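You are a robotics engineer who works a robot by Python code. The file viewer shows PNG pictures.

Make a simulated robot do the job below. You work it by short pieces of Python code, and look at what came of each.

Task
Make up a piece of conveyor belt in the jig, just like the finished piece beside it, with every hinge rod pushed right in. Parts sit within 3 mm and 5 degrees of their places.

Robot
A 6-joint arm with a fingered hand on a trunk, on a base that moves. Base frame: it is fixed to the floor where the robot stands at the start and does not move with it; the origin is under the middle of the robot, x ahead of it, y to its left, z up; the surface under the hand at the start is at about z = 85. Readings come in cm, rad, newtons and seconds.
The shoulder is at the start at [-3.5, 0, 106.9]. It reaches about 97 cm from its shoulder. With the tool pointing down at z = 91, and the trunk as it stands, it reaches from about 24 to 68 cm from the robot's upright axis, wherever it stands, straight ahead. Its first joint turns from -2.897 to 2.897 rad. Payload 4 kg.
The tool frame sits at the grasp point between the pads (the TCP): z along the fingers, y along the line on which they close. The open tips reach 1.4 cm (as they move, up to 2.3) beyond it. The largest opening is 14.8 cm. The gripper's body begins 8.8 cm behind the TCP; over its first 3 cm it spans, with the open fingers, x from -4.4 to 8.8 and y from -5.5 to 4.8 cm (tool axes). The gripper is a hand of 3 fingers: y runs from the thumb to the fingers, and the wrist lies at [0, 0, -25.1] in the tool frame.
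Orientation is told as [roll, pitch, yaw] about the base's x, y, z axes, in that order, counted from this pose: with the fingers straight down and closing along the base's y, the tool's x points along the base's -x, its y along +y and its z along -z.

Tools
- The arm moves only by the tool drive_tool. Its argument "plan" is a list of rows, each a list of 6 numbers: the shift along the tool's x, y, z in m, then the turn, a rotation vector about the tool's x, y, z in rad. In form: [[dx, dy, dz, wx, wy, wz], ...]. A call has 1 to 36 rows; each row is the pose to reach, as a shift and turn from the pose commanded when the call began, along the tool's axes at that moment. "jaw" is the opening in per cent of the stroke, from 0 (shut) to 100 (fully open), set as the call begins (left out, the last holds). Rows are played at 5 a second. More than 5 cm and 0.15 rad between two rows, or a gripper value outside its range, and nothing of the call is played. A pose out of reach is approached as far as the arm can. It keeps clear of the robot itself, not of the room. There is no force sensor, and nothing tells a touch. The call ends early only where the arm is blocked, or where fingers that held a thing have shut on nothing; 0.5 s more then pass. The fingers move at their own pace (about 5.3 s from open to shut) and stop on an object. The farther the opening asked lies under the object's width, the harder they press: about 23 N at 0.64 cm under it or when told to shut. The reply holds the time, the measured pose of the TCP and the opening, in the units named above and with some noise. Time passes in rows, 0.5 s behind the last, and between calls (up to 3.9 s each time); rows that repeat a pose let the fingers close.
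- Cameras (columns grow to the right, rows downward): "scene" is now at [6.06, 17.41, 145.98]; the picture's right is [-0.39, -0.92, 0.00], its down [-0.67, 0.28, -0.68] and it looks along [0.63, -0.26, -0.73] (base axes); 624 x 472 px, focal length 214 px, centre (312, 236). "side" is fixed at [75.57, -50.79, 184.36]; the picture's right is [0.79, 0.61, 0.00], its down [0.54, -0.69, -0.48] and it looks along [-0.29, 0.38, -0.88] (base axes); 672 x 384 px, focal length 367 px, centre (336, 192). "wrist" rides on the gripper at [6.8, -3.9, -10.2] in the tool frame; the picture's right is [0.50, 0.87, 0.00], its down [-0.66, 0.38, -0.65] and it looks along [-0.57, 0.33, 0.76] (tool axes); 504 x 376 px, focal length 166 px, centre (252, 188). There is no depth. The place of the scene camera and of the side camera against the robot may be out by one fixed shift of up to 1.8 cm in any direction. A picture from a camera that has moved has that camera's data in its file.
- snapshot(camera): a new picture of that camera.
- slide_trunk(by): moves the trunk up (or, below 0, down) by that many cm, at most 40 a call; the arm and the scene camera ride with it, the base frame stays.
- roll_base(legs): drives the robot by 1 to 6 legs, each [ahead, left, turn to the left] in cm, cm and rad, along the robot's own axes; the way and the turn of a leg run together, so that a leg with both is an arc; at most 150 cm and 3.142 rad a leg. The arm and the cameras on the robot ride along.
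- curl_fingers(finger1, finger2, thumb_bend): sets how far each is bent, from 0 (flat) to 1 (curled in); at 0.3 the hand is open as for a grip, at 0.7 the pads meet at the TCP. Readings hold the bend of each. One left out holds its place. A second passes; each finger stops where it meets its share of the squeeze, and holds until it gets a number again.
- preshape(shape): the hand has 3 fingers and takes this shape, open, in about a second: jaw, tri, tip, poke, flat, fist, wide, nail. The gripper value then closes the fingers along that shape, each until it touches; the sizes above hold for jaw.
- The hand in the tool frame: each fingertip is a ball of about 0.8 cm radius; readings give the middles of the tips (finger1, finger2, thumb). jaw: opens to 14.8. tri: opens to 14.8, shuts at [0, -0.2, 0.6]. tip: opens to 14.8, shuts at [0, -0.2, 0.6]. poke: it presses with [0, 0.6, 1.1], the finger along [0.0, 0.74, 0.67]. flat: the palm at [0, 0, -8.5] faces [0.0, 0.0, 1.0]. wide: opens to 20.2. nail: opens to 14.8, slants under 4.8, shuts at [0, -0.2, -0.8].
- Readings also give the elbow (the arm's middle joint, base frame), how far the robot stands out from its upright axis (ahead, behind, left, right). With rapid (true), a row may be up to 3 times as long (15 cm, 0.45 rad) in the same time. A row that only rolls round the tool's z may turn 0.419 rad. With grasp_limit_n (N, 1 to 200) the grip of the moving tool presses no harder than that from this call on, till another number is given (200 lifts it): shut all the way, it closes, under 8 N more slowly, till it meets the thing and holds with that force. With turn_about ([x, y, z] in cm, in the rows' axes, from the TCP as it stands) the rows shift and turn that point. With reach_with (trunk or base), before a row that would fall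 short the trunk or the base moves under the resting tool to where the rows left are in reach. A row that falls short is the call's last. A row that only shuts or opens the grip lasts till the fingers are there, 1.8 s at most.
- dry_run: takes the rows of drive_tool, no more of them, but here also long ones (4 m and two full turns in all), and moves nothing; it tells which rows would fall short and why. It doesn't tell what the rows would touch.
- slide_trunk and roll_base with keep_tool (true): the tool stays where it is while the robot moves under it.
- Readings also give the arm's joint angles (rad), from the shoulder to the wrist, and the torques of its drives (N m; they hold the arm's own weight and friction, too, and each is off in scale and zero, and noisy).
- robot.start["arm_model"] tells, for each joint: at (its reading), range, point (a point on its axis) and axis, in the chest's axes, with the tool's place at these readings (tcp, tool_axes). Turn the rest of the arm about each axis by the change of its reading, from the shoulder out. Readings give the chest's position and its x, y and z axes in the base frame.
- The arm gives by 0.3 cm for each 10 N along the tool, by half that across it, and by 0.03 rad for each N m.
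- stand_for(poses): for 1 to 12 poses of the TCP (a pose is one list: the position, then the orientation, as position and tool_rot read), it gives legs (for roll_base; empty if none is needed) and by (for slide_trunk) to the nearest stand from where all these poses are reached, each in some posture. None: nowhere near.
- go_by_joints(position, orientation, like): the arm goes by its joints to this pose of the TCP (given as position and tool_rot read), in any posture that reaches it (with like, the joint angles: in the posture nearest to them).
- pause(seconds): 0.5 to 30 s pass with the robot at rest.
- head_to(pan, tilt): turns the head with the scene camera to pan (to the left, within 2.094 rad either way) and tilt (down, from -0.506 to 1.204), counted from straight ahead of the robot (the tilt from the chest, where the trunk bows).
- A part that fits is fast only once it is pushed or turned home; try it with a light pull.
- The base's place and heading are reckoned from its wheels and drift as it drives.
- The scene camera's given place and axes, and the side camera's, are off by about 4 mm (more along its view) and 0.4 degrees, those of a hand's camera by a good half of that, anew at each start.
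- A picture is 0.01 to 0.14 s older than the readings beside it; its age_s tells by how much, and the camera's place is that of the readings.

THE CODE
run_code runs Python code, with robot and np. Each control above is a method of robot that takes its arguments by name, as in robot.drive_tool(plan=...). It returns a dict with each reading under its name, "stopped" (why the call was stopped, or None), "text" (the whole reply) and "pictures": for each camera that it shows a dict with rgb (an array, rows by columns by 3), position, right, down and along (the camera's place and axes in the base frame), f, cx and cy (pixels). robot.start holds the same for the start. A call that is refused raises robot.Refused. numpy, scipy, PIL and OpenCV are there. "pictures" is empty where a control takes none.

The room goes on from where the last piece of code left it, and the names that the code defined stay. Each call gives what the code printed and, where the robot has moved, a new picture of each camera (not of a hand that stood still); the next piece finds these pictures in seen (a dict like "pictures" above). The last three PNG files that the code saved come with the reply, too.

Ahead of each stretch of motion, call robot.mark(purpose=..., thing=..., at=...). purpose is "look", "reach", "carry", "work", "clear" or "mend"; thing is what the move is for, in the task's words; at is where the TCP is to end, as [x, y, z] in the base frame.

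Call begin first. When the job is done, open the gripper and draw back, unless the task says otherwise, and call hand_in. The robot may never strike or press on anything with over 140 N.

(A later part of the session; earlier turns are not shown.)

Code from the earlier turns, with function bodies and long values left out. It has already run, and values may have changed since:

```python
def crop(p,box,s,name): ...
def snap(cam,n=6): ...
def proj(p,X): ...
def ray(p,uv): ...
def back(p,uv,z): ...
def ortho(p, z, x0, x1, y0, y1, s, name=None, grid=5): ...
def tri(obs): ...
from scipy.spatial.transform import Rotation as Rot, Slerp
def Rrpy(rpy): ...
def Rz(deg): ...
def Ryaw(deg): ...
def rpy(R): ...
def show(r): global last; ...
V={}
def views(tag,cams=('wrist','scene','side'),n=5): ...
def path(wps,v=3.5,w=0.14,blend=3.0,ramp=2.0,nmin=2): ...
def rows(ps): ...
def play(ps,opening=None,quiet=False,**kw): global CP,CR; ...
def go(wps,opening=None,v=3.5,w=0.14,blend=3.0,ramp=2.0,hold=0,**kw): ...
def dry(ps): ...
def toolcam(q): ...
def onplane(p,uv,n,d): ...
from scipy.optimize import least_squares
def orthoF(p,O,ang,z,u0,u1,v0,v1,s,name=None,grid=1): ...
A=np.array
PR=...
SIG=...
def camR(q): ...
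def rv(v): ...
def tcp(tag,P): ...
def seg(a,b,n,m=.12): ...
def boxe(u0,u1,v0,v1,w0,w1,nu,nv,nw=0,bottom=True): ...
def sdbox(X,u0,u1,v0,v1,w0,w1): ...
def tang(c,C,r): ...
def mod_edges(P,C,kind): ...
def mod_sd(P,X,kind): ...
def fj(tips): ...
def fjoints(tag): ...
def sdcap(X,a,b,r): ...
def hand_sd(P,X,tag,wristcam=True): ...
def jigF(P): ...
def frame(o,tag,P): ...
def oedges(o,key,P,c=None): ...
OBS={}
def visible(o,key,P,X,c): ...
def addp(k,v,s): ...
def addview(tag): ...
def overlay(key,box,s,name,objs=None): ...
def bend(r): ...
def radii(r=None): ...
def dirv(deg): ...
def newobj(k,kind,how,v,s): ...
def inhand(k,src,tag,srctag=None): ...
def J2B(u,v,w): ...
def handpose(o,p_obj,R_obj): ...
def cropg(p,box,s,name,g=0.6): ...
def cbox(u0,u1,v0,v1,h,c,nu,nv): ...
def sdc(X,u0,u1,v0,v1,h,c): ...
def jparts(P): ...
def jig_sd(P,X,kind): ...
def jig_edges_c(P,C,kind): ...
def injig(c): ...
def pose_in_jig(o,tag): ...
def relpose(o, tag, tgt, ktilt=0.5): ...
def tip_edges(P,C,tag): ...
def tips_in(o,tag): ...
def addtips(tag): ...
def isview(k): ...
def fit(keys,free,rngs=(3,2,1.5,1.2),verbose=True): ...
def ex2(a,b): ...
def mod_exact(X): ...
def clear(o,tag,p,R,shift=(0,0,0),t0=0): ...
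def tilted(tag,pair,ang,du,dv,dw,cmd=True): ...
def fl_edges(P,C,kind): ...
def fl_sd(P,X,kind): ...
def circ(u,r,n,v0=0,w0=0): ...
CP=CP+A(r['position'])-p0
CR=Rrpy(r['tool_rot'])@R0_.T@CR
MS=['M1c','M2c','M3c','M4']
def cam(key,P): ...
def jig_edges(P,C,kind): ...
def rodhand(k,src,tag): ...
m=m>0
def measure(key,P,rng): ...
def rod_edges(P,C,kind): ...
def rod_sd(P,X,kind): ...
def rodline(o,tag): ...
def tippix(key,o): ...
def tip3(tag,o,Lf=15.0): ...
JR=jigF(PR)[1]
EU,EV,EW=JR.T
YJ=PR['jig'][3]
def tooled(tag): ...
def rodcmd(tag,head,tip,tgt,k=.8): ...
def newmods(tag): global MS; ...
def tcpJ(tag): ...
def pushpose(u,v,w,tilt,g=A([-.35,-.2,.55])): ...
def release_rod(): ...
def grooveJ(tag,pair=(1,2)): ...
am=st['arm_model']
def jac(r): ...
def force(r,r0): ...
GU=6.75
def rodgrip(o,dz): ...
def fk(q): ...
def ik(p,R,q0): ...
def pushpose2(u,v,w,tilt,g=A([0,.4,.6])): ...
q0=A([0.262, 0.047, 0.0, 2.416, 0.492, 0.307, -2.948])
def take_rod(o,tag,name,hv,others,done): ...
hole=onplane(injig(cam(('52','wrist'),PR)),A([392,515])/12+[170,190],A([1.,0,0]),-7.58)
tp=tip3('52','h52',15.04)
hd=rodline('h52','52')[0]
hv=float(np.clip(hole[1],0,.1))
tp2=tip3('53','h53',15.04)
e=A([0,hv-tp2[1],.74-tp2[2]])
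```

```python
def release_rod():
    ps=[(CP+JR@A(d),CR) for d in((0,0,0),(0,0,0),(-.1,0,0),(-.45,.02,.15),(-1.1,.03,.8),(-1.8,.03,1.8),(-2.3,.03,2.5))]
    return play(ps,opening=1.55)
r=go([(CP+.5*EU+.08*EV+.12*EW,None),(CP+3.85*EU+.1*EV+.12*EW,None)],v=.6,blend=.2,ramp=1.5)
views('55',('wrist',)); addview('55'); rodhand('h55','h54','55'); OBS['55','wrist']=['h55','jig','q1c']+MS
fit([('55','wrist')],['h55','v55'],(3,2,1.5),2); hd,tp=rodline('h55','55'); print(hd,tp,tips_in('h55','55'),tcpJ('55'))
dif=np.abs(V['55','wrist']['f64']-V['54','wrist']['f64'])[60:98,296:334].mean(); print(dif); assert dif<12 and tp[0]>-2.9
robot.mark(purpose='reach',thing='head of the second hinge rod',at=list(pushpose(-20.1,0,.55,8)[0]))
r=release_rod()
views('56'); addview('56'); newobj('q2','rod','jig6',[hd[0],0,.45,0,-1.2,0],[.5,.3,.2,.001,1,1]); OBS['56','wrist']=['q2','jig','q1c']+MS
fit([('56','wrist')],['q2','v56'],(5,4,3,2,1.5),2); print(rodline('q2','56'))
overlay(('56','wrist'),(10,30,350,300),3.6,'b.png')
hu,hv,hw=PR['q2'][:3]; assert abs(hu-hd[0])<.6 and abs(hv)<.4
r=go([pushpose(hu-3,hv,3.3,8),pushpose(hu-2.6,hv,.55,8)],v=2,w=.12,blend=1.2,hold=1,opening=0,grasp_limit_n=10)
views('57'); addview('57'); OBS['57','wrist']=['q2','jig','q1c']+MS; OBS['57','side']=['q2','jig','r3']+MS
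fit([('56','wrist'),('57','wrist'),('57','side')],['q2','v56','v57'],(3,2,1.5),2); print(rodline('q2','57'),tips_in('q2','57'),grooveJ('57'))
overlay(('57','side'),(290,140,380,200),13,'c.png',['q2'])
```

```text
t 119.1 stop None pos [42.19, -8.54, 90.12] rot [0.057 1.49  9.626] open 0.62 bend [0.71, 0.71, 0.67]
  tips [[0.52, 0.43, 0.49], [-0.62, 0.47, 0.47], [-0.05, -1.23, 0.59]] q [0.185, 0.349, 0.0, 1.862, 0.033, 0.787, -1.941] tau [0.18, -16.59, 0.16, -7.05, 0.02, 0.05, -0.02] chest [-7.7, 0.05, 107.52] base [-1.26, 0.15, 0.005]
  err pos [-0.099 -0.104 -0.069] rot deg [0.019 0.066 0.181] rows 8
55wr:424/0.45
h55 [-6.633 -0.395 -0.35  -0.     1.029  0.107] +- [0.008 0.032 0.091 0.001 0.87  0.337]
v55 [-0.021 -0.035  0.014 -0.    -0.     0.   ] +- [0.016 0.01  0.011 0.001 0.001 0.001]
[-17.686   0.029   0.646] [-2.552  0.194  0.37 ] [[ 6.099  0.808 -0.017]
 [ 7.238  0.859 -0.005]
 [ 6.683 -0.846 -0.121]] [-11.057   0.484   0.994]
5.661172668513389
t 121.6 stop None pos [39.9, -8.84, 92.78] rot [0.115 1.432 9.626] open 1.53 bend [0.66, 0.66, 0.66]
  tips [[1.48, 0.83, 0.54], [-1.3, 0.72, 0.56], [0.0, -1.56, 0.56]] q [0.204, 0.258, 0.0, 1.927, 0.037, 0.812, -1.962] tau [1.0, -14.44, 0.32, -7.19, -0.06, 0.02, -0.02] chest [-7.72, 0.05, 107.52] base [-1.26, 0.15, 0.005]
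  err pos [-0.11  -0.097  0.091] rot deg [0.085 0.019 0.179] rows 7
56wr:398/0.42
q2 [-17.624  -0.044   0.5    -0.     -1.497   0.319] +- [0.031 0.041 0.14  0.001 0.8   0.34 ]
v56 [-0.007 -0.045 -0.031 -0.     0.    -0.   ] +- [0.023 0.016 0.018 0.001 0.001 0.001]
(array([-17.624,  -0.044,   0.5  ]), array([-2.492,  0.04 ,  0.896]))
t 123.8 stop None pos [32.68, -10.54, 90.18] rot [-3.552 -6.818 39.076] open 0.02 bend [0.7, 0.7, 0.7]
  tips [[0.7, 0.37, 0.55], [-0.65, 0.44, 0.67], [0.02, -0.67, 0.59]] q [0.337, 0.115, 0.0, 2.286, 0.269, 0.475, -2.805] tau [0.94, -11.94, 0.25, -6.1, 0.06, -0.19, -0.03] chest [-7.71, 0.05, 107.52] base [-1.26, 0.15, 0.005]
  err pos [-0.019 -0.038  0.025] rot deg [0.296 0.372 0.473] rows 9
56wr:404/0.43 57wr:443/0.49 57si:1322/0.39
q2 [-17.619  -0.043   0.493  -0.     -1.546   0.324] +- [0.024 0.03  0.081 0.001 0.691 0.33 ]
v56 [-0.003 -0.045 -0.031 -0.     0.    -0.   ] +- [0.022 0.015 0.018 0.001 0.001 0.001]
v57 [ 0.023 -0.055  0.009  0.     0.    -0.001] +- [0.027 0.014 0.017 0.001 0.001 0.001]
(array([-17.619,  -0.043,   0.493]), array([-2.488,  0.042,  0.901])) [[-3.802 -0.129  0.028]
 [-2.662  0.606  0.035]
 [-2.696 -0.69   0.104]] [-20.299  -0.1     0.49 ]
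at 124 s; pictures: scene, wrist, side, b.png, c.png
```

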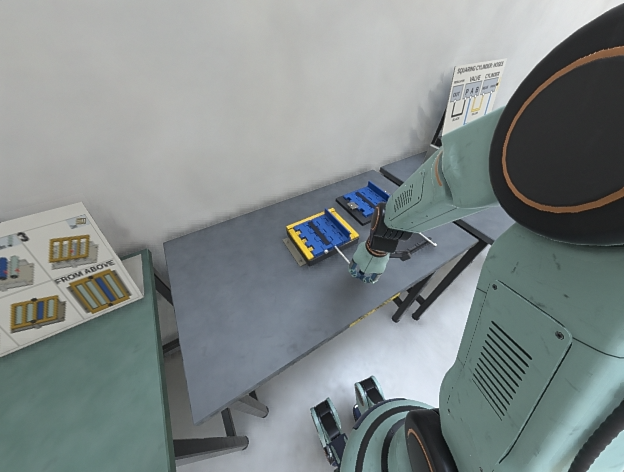

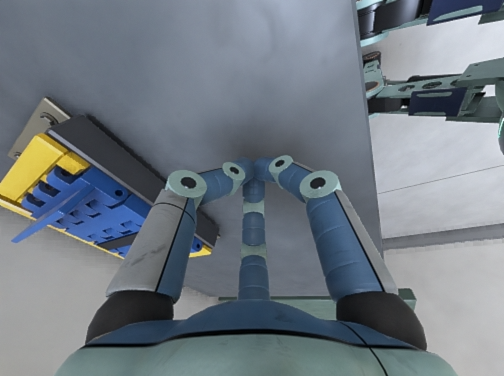

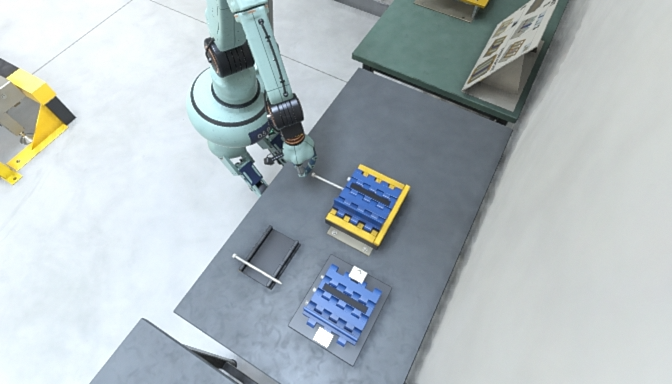

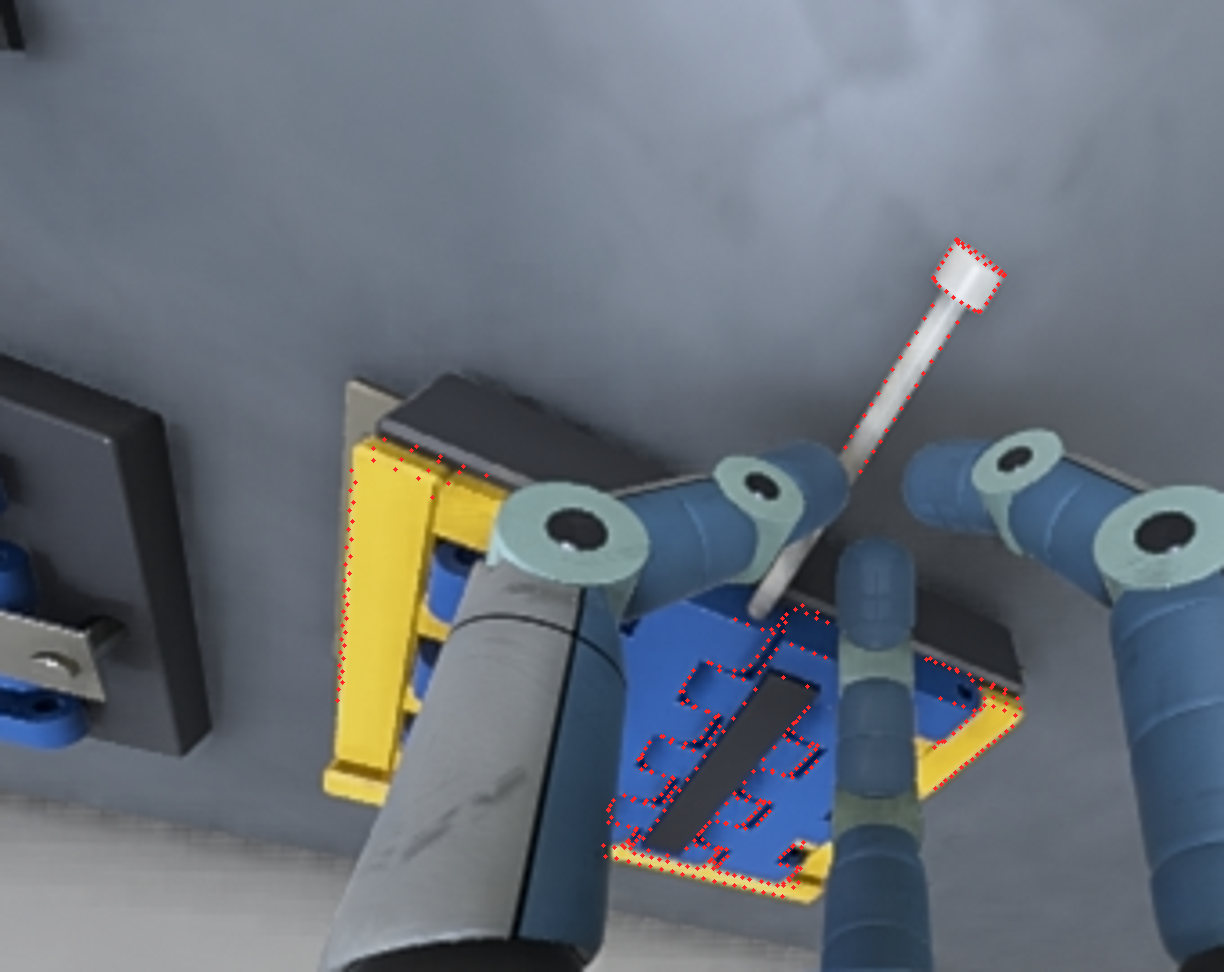

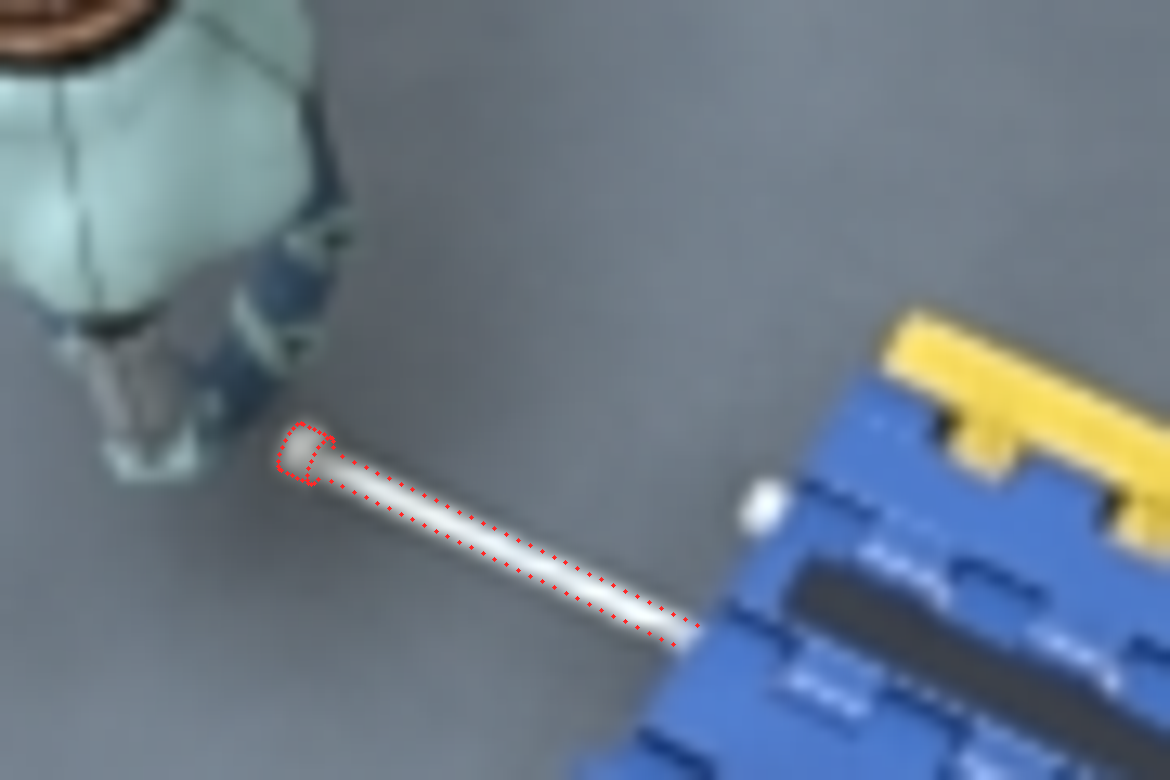

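```python
h=PR['q2'][:3]
robot.mark(purpose='work',thing='second hinge rod',at=list(pushpose(-8.9,.03,.75,15)[0]))
r0=last
r=go([pushpose(h[0]-1.8,h[1]+.06,h[2]+.12,8),pushpose(-10.15,.1,.78,15)],v=.7,blend=.2,ramp=2); f=force(r,r0); print('force',f)
views('58',('wrist','side')); addview('58'); OBS['58','wrist']=['jig']+MS
fit([('58','wrist')],['v58'],(3,2,1.5),0); g=grooveJ('58'); print(g)
cropg(V['58','side'],(300,150,390,210),13,'a.png',.9)
assert abs(r['joint torques'][5])<1.0 and abs(g[1]-.03)<.2 and abs(g[2]-.74)<.2
ref=r
r=go([(CP+(-8.08-g[0])*EU,None)],v=.35,ramp=1.5); print('force',force(r,ref))
views('59',('wrist','side')); addview('59'); newmods('59'); OBS['59','wrist']=['jig']+MS
fit([('59','wrist')],['v59'],(3,2,1.5),0);fit([('59','wrist')],['v59']+MS,(1.5,1.2),2); print(grooveJ('59'))
cropg(V['59','side'],(300,150,390,210),13,'b.png',.9)
```

```text
t 127.5 stop None pos [42.67, -8.86, 90.32] rot [ -7.277 -12.777  39.477] open 0.02 bend [0.7, 0.7, 0.7]
  tips [[0.67, 0.34, 0.57], [-0.45, 0.48, 0.72], [-0.06, -0.63, 0.53]] q [0.253, 0.243, 0.0, 2.08, 0.346, 0.436, -2.784] tau [1.24, -14.6, 0.47, -6.46, 0.15, -0.27, -0.09] chest [-7.7, 0.05, 107.52] base [-1.26, 0.15, 0.005]
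  err pos [ 0.082  0.033 -0.004] rot deg [0.155 0.355 0.272] rows 17
force [-1.27   0.131  5.211]
[-10.247   0.067   0.69 ]
t 129.4 stop None pos [44.11, -8.86, 90.26] rot [ -6.933 -12.605  39.305] open 0.02 bend [0.7, 0.7, 0.7]
  tips [[0.59, 0.41, 0.64], [-0.55, 0.44, 0.7], [-0.1, -0.51, 0.48]] q [0.237, 0.276, 0.0, 2.023, 0.309, 0.466, -2.733] tau [-2.43, -16.86, 0.2, -14.96, 1.18, -3.51, -0.08] chest [-8.09, -0.21, 107.38] base [-1.27, 0.14, 0.005]
  err pos [-0.622 -0.284 -0.064] rot deg [0.307 0.7   0.176] rows 8
force [17.645  0.79  -0.385]
59wr:481/0.43
v59 [-0.041  0.018 -0.013  0.     0.    -0.   ] +- [0.019 0.008 0.014 0.001 0.001 0.001]
N1_59 [-0.013  5.637  0.066] +- [0.039 0.037 0.323]
N2_59 [ 0.038  1.933 -0.209] +- [0.107 0.048 0.467]
N3_59 [ 0.035 -1.803  0.089] +- [0.036 0.037 0.294]
N4_59 [-0.059 -5.621  0.333] +- [0.021 0.01  0.078]
[-8.795  0.129  0.695]
at 129 s; pictures: scene, wrist, side, a.png, b.png
```

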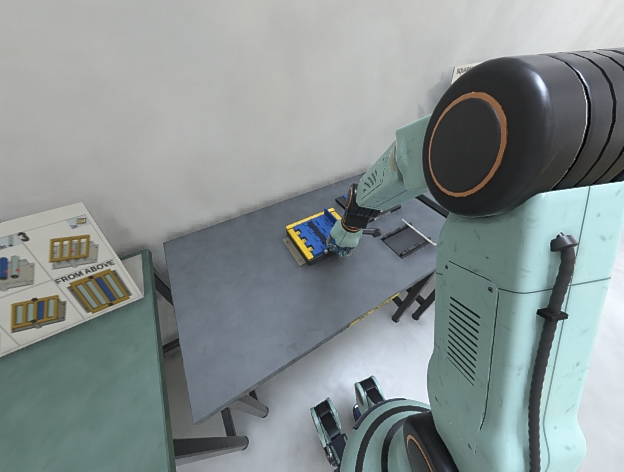

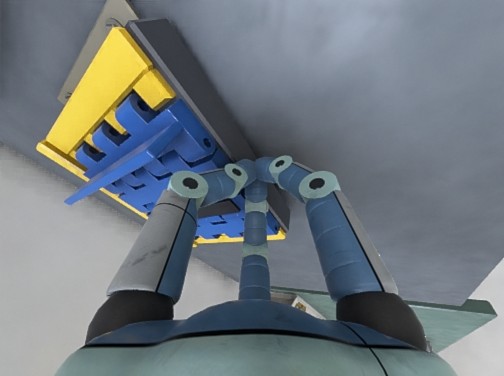

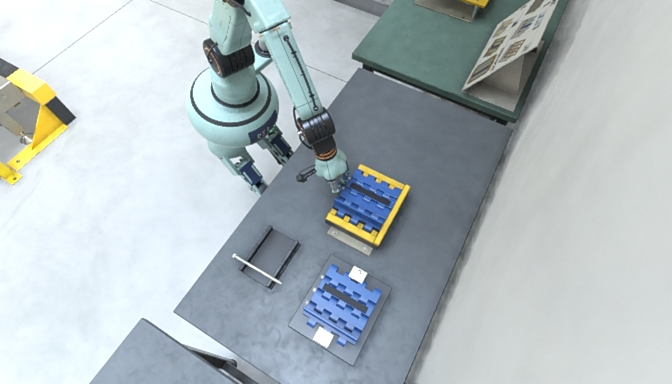

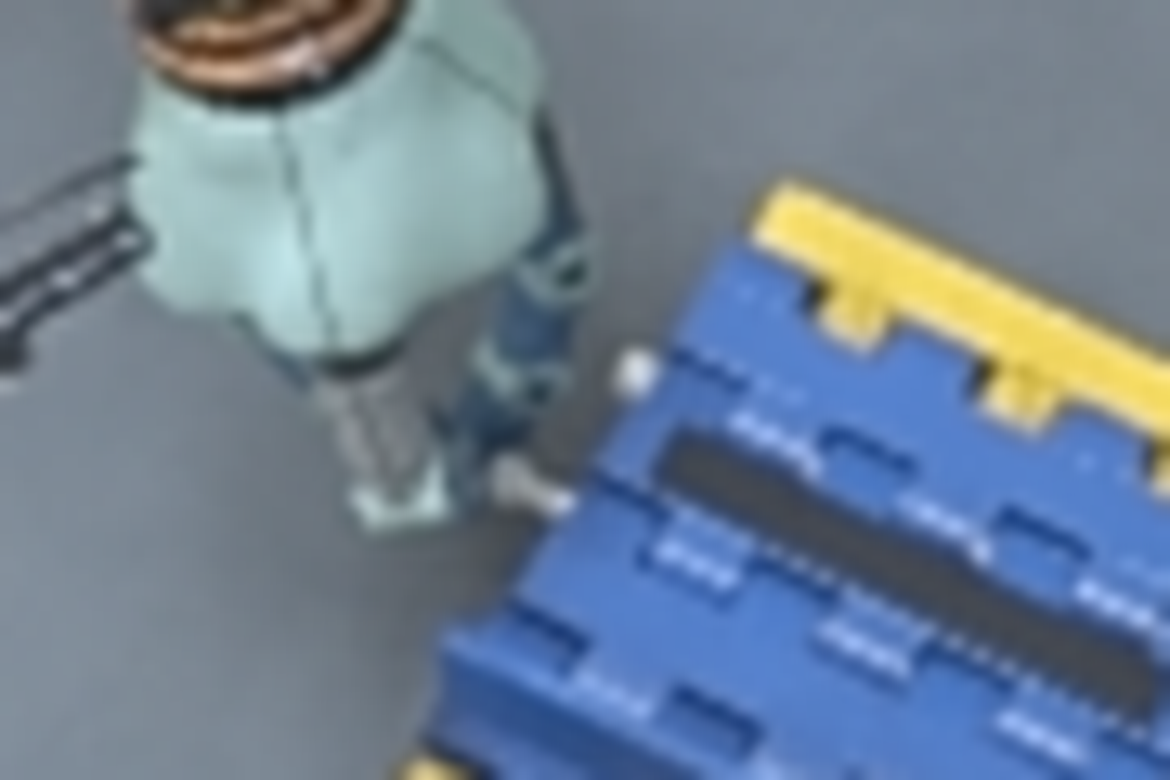

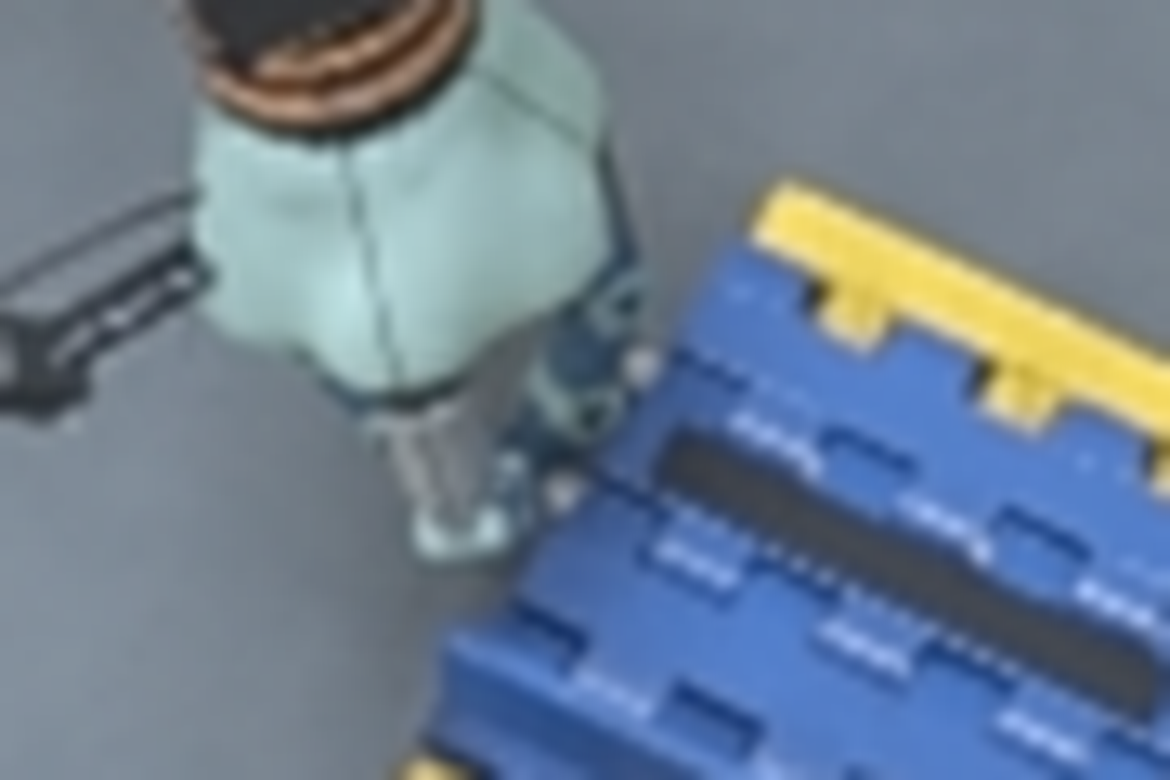

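```python
newobj('q2c','rod','jig6',[-7.5,.04,.74,0,0,0],[.5,.1,.015,.001,.2,.2])
robot.mark(purpose='clear',thing='second hinge rod',at=list(CP-3*EU+.6*EW))
r=go([(CP-2.2*EU,None),(CP-3*EU+.6*EW,None)],v=1.5,blend=.4,ramp=1.5)
robot.mark(purpose='reach',thing='third hinge rod',at=list(rodgrip('r3',0)))
r=go([(J2B(-14.5,-4,4.5),Ryaw(YJ+15)),(rodgrip('r3',5.5),Ryaw(YJ)),(rodgrip('r3',2.0),None)],v=3,blend=2,hold=1,opening=2.2)
views('60'); addview('60'); OBS['60','wrist']=['r3','jig']+MS
fit([('60','wrist')],['v60'],(4,3,2,1.5),2); print(tips_in('r3','60'))
overlay(('60','wrist'),(0,0,504,330),2.6,'a.png');cropg(V['60','scene'],(275,175,415,275),9,'b.png',.8)
```

```text
t 130.6 stop None pos [41.68, -9.1, 90.96] rot [ -7.391 -12.892  39.477] open 0.02 bend [0.7, 0.7, 0.7]
  tips [[0.6, 0.42, 0.61], [-0.55, 0.38, 0.68], [-0.04, -0.65, 0.63]] q [0.262, 0.215, 0.0, 2.107, 0.353, 0.442, -2.798] tau [0.57, -13.49, 0.17, -6.85, 0.01, -0.21, -0.06] chest [-7.76, -0.21, 107.41] base [-1.26, 0.15, 0.005]
  err pos [-0.084 -0.085  0.036] rot deg [0.142 0.195 0.247] rows 4
t 134.5 stop None pos [41.46, -41.21, 90.37] rot [0.172 0.    8.824] open 2.22 bend [0.64, 0.64, 0.64]
  tips [[1.75, 1.0, 0.65], [-1.7, 1.0, 0.59], [0.03, -1.91, 0.61]] q [0.756, 0.702, 0.0, 1.269, 0.136, 1.052, -2.538] tau [2.5, -21.37, 0.47, -7.61, -0.05, -0.02, -0.05] chest [-7.75, -0.21, 107.41] base [-1.26, 0.15, 0.005]
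  err pos [ 0.146 -0.03   0.013] rot deg [0.17  0.026 0.408] rows 17
60wr:181/0.25
v60 [-0.1   -0.109 -0.009  0.    -0.     0.   ] +- [0.007 0.008 0.019 0.001 0.001 0.001]
[[ 4.95   1.273  1.892]
 [ 8.399  1.298  1.949]
 [ 6.691 -1.625  1.921]]
at 134 s; pictures: scene, wrist, side, a.png, b.png
```

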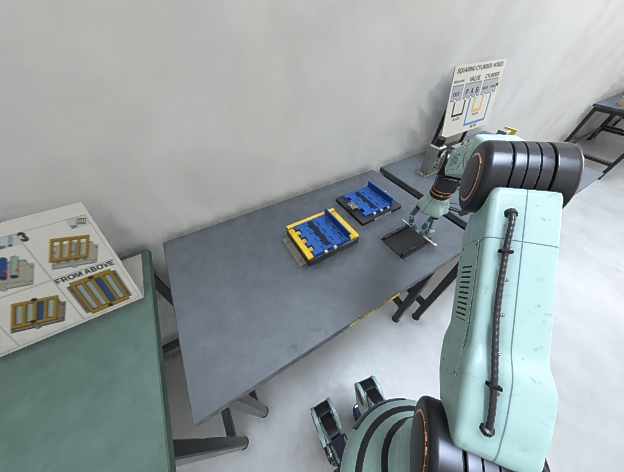

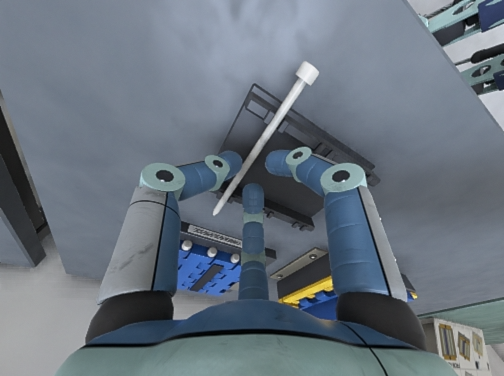

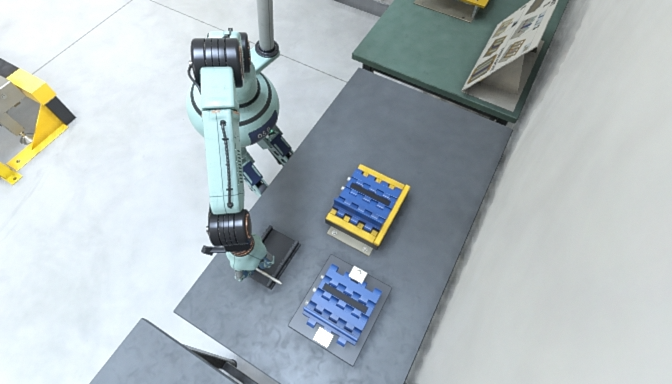

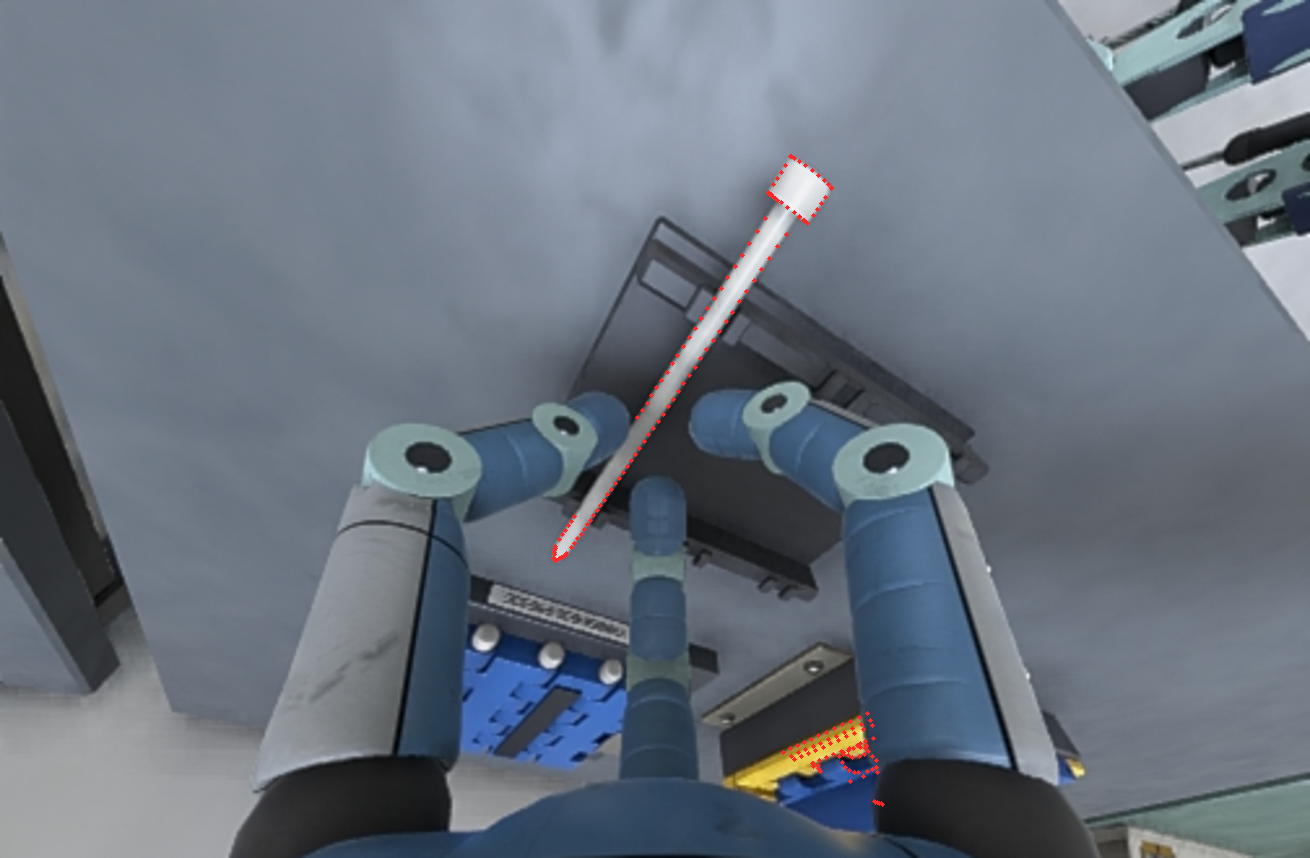

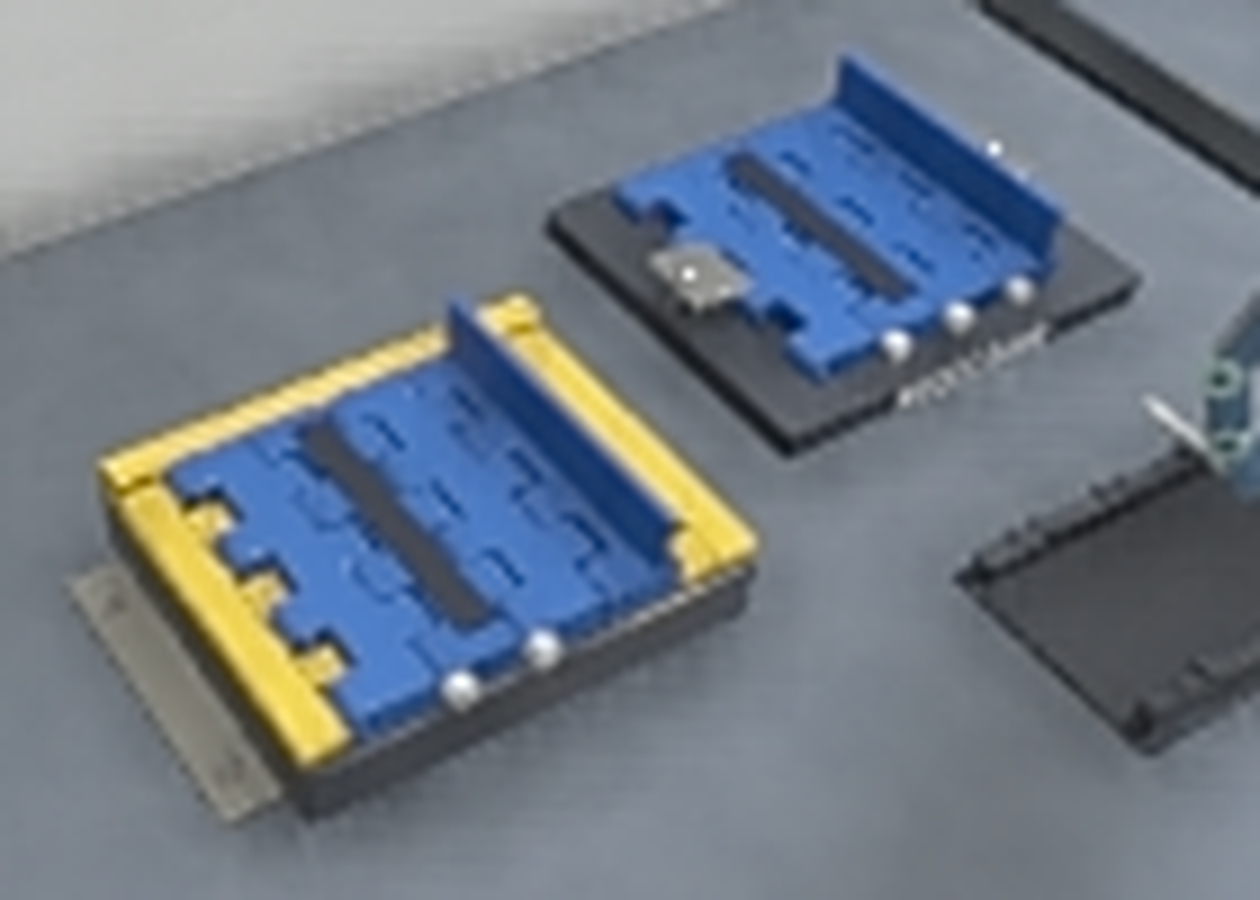

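```python
o='r3';hv=-3.76;done=['q1c','q2c']
ti=tips_in(o,'60'); d=JR@A([6.75-ti[:,0].mean(),.42-ti[:,1].mean(),0]); dz=ti[:,2].mean()-.03
go([(CP+d+[0,0,-.7],None),(CP+d+[0,0,-dz],None)],v=1,blend=.3,grasp_limit_n=10)
r=play([(CP,CR)]*2,opening=0,grasp_limit_n=10); print(radii()); assert .3<r['opening']<.9
views('61',('wrist',)); addview('61'); rodhand('h61',o,'61'); OBS['61','wrist']=['jig','h61']+MS
fit([('61','wrist')],['v61','h61'],(3,2,1.5),0); print(tips_in('h61','61'),rodline('h61','61'))
robot.mark(purpose='carry',thing='third hinge rod',at=list(J2B(-17,hv+.4,1.33)))
r=go([(CP+[0,0,2.0],None)],v=1); views('62',('wrist',)); addview('62'); assert V['62','wrist']['f64'][m].mean()>160
rodhand('h62','h61','62'); OBS['62','wrist']=['jig','h62']+MS; fit([('62','wrist')],['v62','h62'],(3,2,1.5),0)
hd=rodline('h62','62')[0]; tp=tip3('62','h62',15.04); print(hd,tp); assert np.abs(tp-hd)[1:].max()<.9
p,R=rodcmd('62',hd,tp,(-8.6,hv,.76),.7)
go([(CP+[0,0,1.8]+3*EV-1*EU,None),(p-2.2*EU+[0,0,1.2]-2*EV,R),(p-1.5*EU,R),(p,R)],v=2.8,blend=1.2,hold=1)
views('63',n=8); addview('63'); rodhand('h63','h62','63'); OBS['63','wrist']=['h63','jig']+MS+done
fit([('63','wrist')],['h63','v63'],(3,2,1.5),0);fit([('63','wrist')],['h63','v63']+done,(1.5,1.2),2); print(rodline('h63','63'),tip3('63','h63',15.04),tips_in('h63','63'))
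print(tri([(injig(cam(('63',c),PR)),tippix(('63',c),'h63')) for c in('wrist','side')]))
overlay(('63','wrist'),(60,30,360,300),4,'a.png');cropg(V['63','wrist'],(170,190,280,270),12,'b.png',.7)
```

```text
t 135.5 stop None pos [41.42, -41.31, 88.29] rot [0.172 0.    8.824] open 2.22 bend [0.64, 0.64, 0.64]
  tips [[1.75, 1.0, 0.65], [-1.7, 1.0, 0.59], [0.03, -1.91, 0.61]] q [0.75, 0.728, 0.0, 1.279, 0.14, 1.016, -2.538] tau [2.98, -21.38, 0.22, -7.42, 0.09, -0.16, -0.12] chest [-7.75, -0.21, 107.41] base [-1.26, 0.15, 0.005]
  err pos [ 0.052 -0.244 -0.177] rot deg [0.17  0.026 0.408] rows 4
t 137.5 stop None pos [41.42, -41.28, 88.3] rot [0.115 0.    8.824] open 0.75 bend [0.71, 0.7, 0.67]
  tips [[0.49, 0.49, 0.56], [-0.67, 0.44, 0.34], [0.03, -1.19, 0.48]] q [0.75, 0.726, 0.0, 1.281, 0.138, 1.014, -2.538] tau [3.04, -21.58, 0.39, -8.09, -0.04, -0.14, -0.06] chest [-7.75, -0.21, 107.41] base [-1.26, 0.15, 0.005]
  err pos [ 0.052 -0.214 -0.167] rot deg [0.113 0.017 0.408] rows 2
[[0.69, 0.56], [0.8, 0.34], [1.19, 0.48]]
[[ 6.28   0.888 -0.114]
 [ 7.442  0.848  0.096]
 [ 6.757 -0.788 -0.043]] (array([-23.359, -32.078,  -1.261]), array([ -8.222, -32.113,  -1.141]))
t 138.6 stop None pos [41.43, -41.18, 90.5] rot [0.115 0.    8.824] open 0.74 bend [0.71, 0.7, 0.67]
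  tips [[0.47, 0.34, 0.57], [-0.67, 0.44, 0.34], [0.03, -1.19, 0.48]] q [0.754, 0.7, 0.0, 1.269, 0.136, 1.054, -2.536] tau [2.71, -20.8, 0.52, -8.3, 0.02, 0.01, -0.06] chest [-7.75, -0.21, 107.41] base [-1.26, 0.15, 0.005]
  err pos [ 0.062 -0.114  0.033] rot deg [0.113 0.017 0.408] rows 4
[-23.238 -32.114   0.886] [ -8.198 -32.121   0.936]
t 142.0 stop None pos [36.77, -13.27, 90.36] rot [0.229 0.286 8.308] open 0.74 bend [0.71, 0.7, 0.67]
  tips [[0.51, 0.5, 0.47], [-0.67, 0.44, 0.34], [0.03, -1.19, 0.48]] q [0.326, 0.258, 0.0, 2.025, 0.086, 0.705, -2.101] tau [1.37, -14.06, 0.25, -6.86, 0.11, 0.02, -0.1] chest [-7.75, -0.21, 107.41] base [-1.26, 0.15, 0.005]
  err pos [-0.051 -0.198  0.05 ] rot deg [ 0.205  0.183 -0.127] rows 15
63wr:387/0.31
h63 [-6.675 -0.368 -0.432  0.     0.054 -0.384] +- [0.007 0.032 0.091 0.001 0.376 0.147]
v63 [ 0.021 -0.032 -0.008 -0.     0.    -0.   ] +- [0.027 0.018 0.018 0.001 0.001 0.001]
q1c [-7.43   3.852  0.74  -0.     0.002 -0.   ] +- [0.07  0.052 0.015 0.001 0.2   0.2  ]
q2c [-7.567  0.047  0.74   0.     0.     0.002] +- [0.072 0.034 0.015 0.001 0.2   0.2  ]
(array([-23.708,  -3.689,   0.838]), array([-8.573, -3.948,  0.836])) [-8.668 -3.947  0.795] [[ 6.153  0.906 -0.028]
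 [ 7.334  0.864  0.096]
 [ 6.658 -0.776 -0.045]]
(array([-9.024, -4.044,  1.034]), [array([-0.146, -0.12 ]), array([ 0.034, -0.056])])
at 142 s; pictures: scene, wrist, side, a.png, b.png
```

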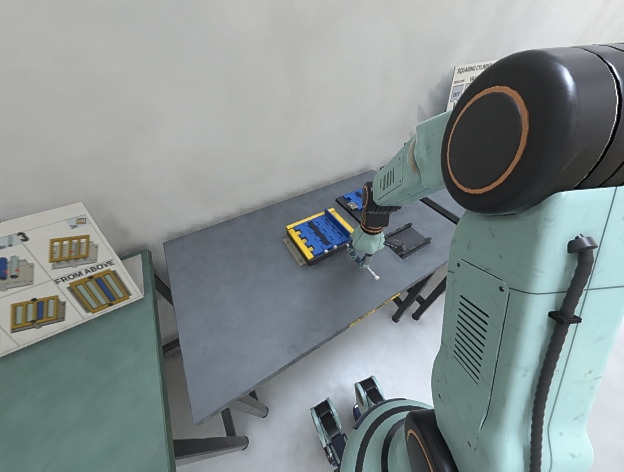

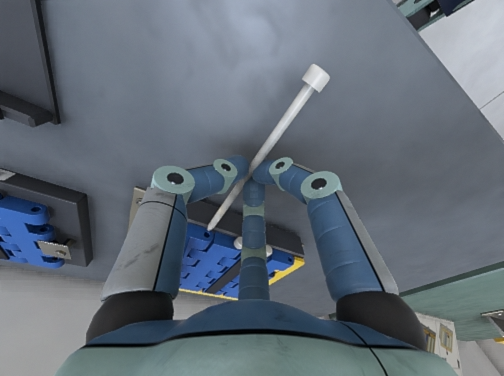

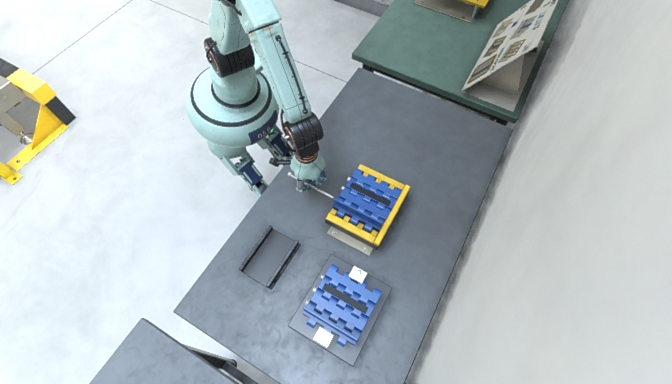

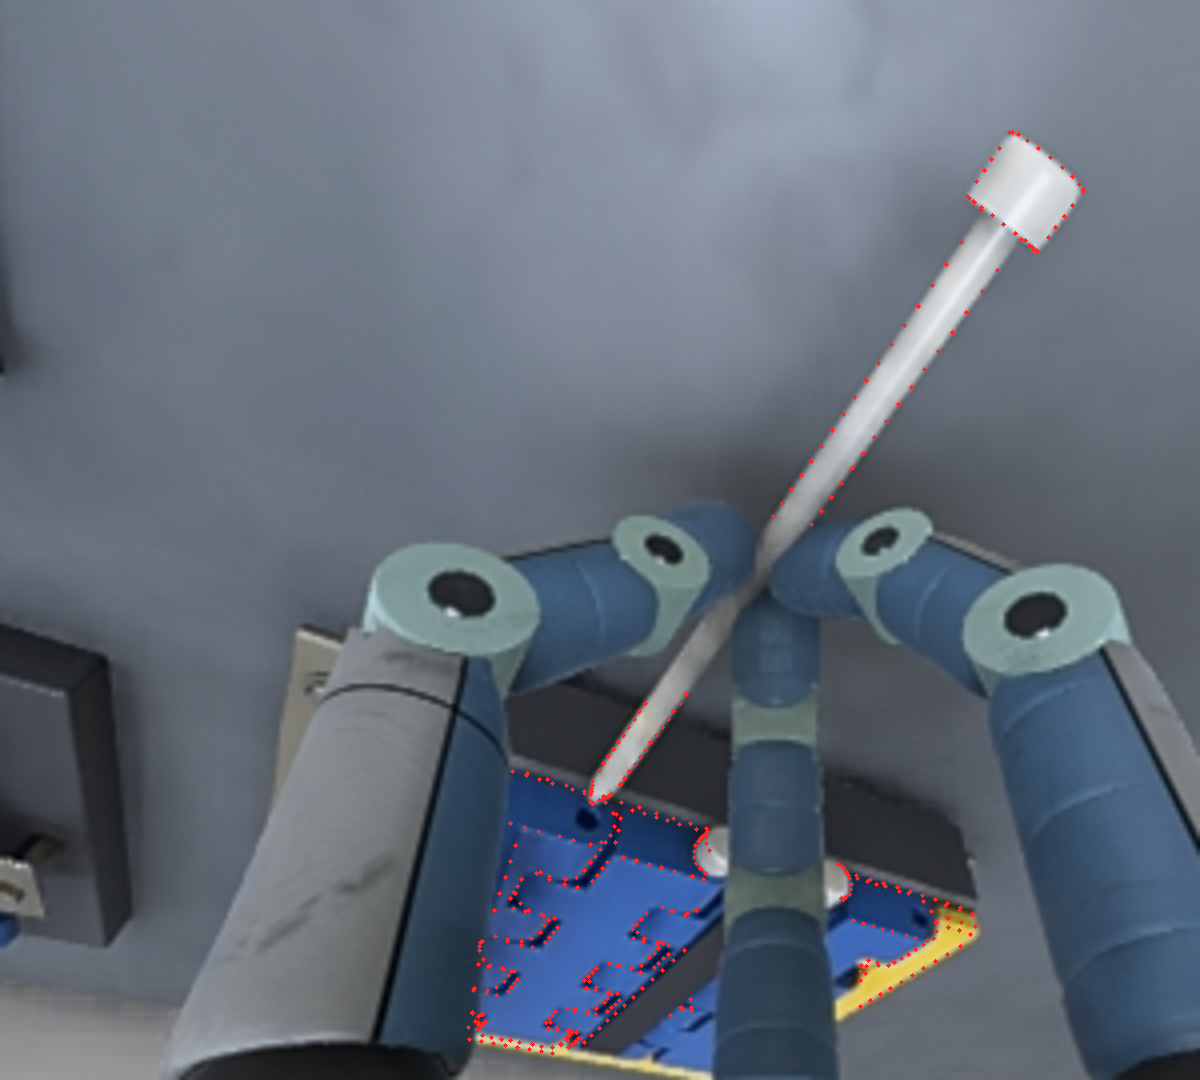

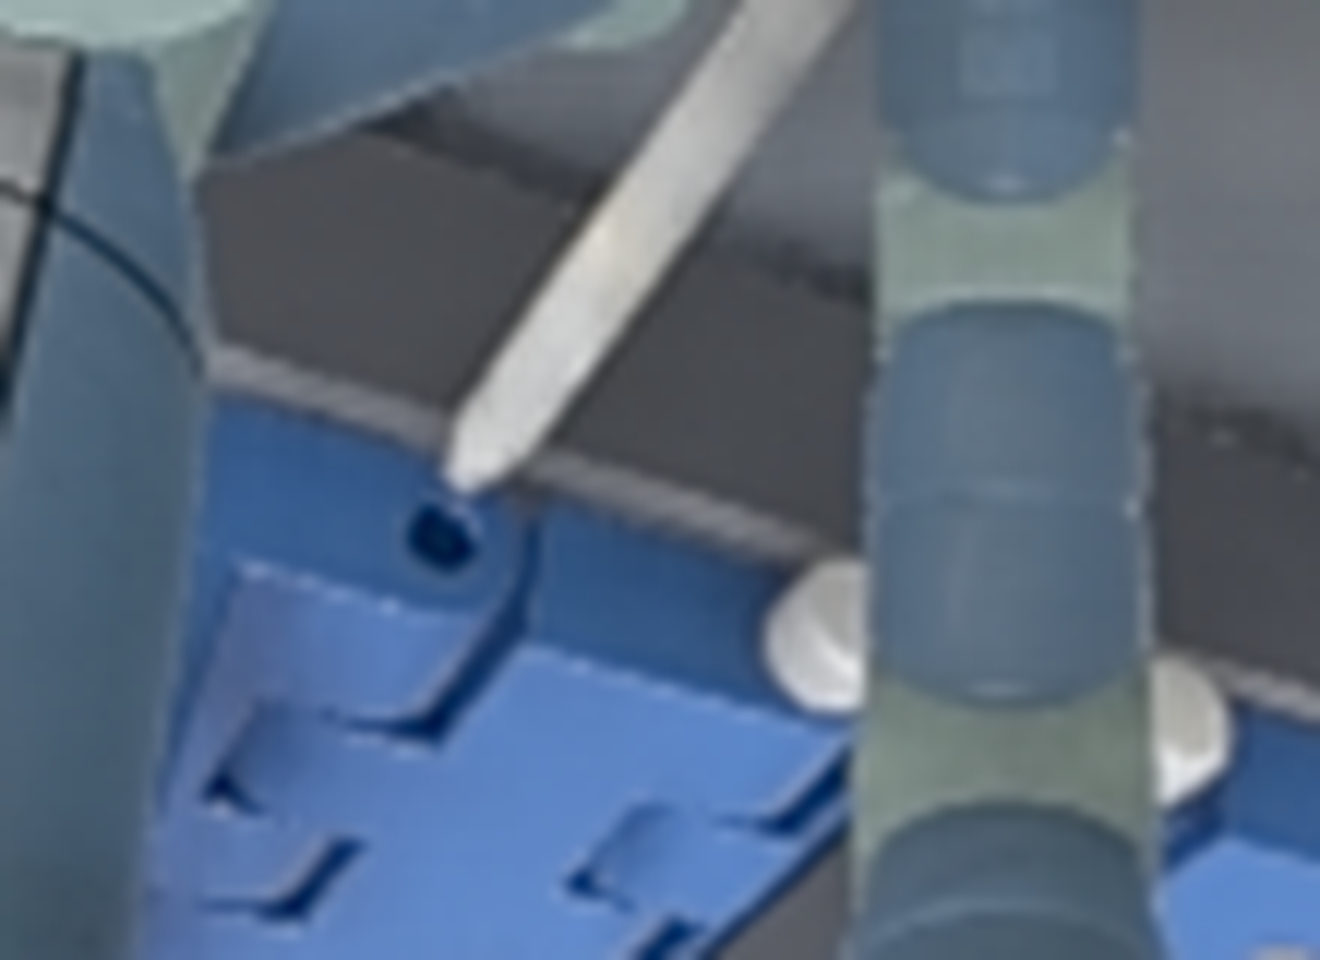

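```python
hole=onplane(injig(cam(('63','wrist'),PR)),A([441,539])/12+[170,190],A([1.,0,0]),-7.6); print(hole)
hv=float(np.clip(hole[1],-3.82,-3.7)); tp=tip3('63','h63',15.04); hd=rodline('h63','63')[0]
robot.mark(purpose='work',thing='third hinge rod',at=list(J2B(-10.9,hv+.4,1.2)))
r=go([rodcmd('63',hd,tp,(-8.15,hv,.76)),rodcmd('63',hd,tp,(-6.4,hv,.78))],v=.45,blend=.2,ramp=1.5)
views('64'); addview('64'); rodhand('h64','h63','64'); OBS['64','wrist']=['h64','jig']+done+MS
fit([('64','wrist')],['h64','v64'],(3,2,1.5),2); print(rodline('h64','64'),tips_in('h64','64'),tcpJ('64'))
cropg(V['64','wrist'],(170,50,340,260),5,'a.png',.8)
```

```text
[-7.6   -3.774  0.765]
t 143.8 stop None pos [38.99, -12.74, 90.33] rot [0.115 0.286 9.397] open 0.74 bend [0.71, 0.7, 0.67]
  tips [[0.51, 0.5, 0.47], [-0.67, 0.44, 0.34], [0.03, -1.19, 0.48]] q [0.298, 0.297, 0.0, 1.958, 0.077, 0.731, -2.082] tau [0.8, -15.55, 0.3, -6.4, 0.02, -0.14, -0.04] chest [-7.75, -0.21, 107.41] base [-1.26, 0.15, 0.005]
  err pos [-0.055 -0.057  0.054] rot deg [0.068 0.299 0.176] rows 7
64wr:401/0.40
h64 [-6.676 -0.284 -0.454  0.     0.565 -0.902] +- [0.007 0.033 0.091 0.001 0.846 0.311]
v64 [-0.015  0.006 -0.026 -0.     0.    -0.   ] +- [0.022 0.018 0.017 0.001 0.001 0.001]
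(array([-21.52 ,  -3.465,   0.762]), array([-6.385, -3.684,  0.597])) [[ 6.143  0.874  0.048]
 [ 7.324  0.85   0.184]
 [ 6.675 -0.8    0.036]] [-14.844  -3.173   1.209]
at 144 s; pictures: scene, wrist, side, a.png
```

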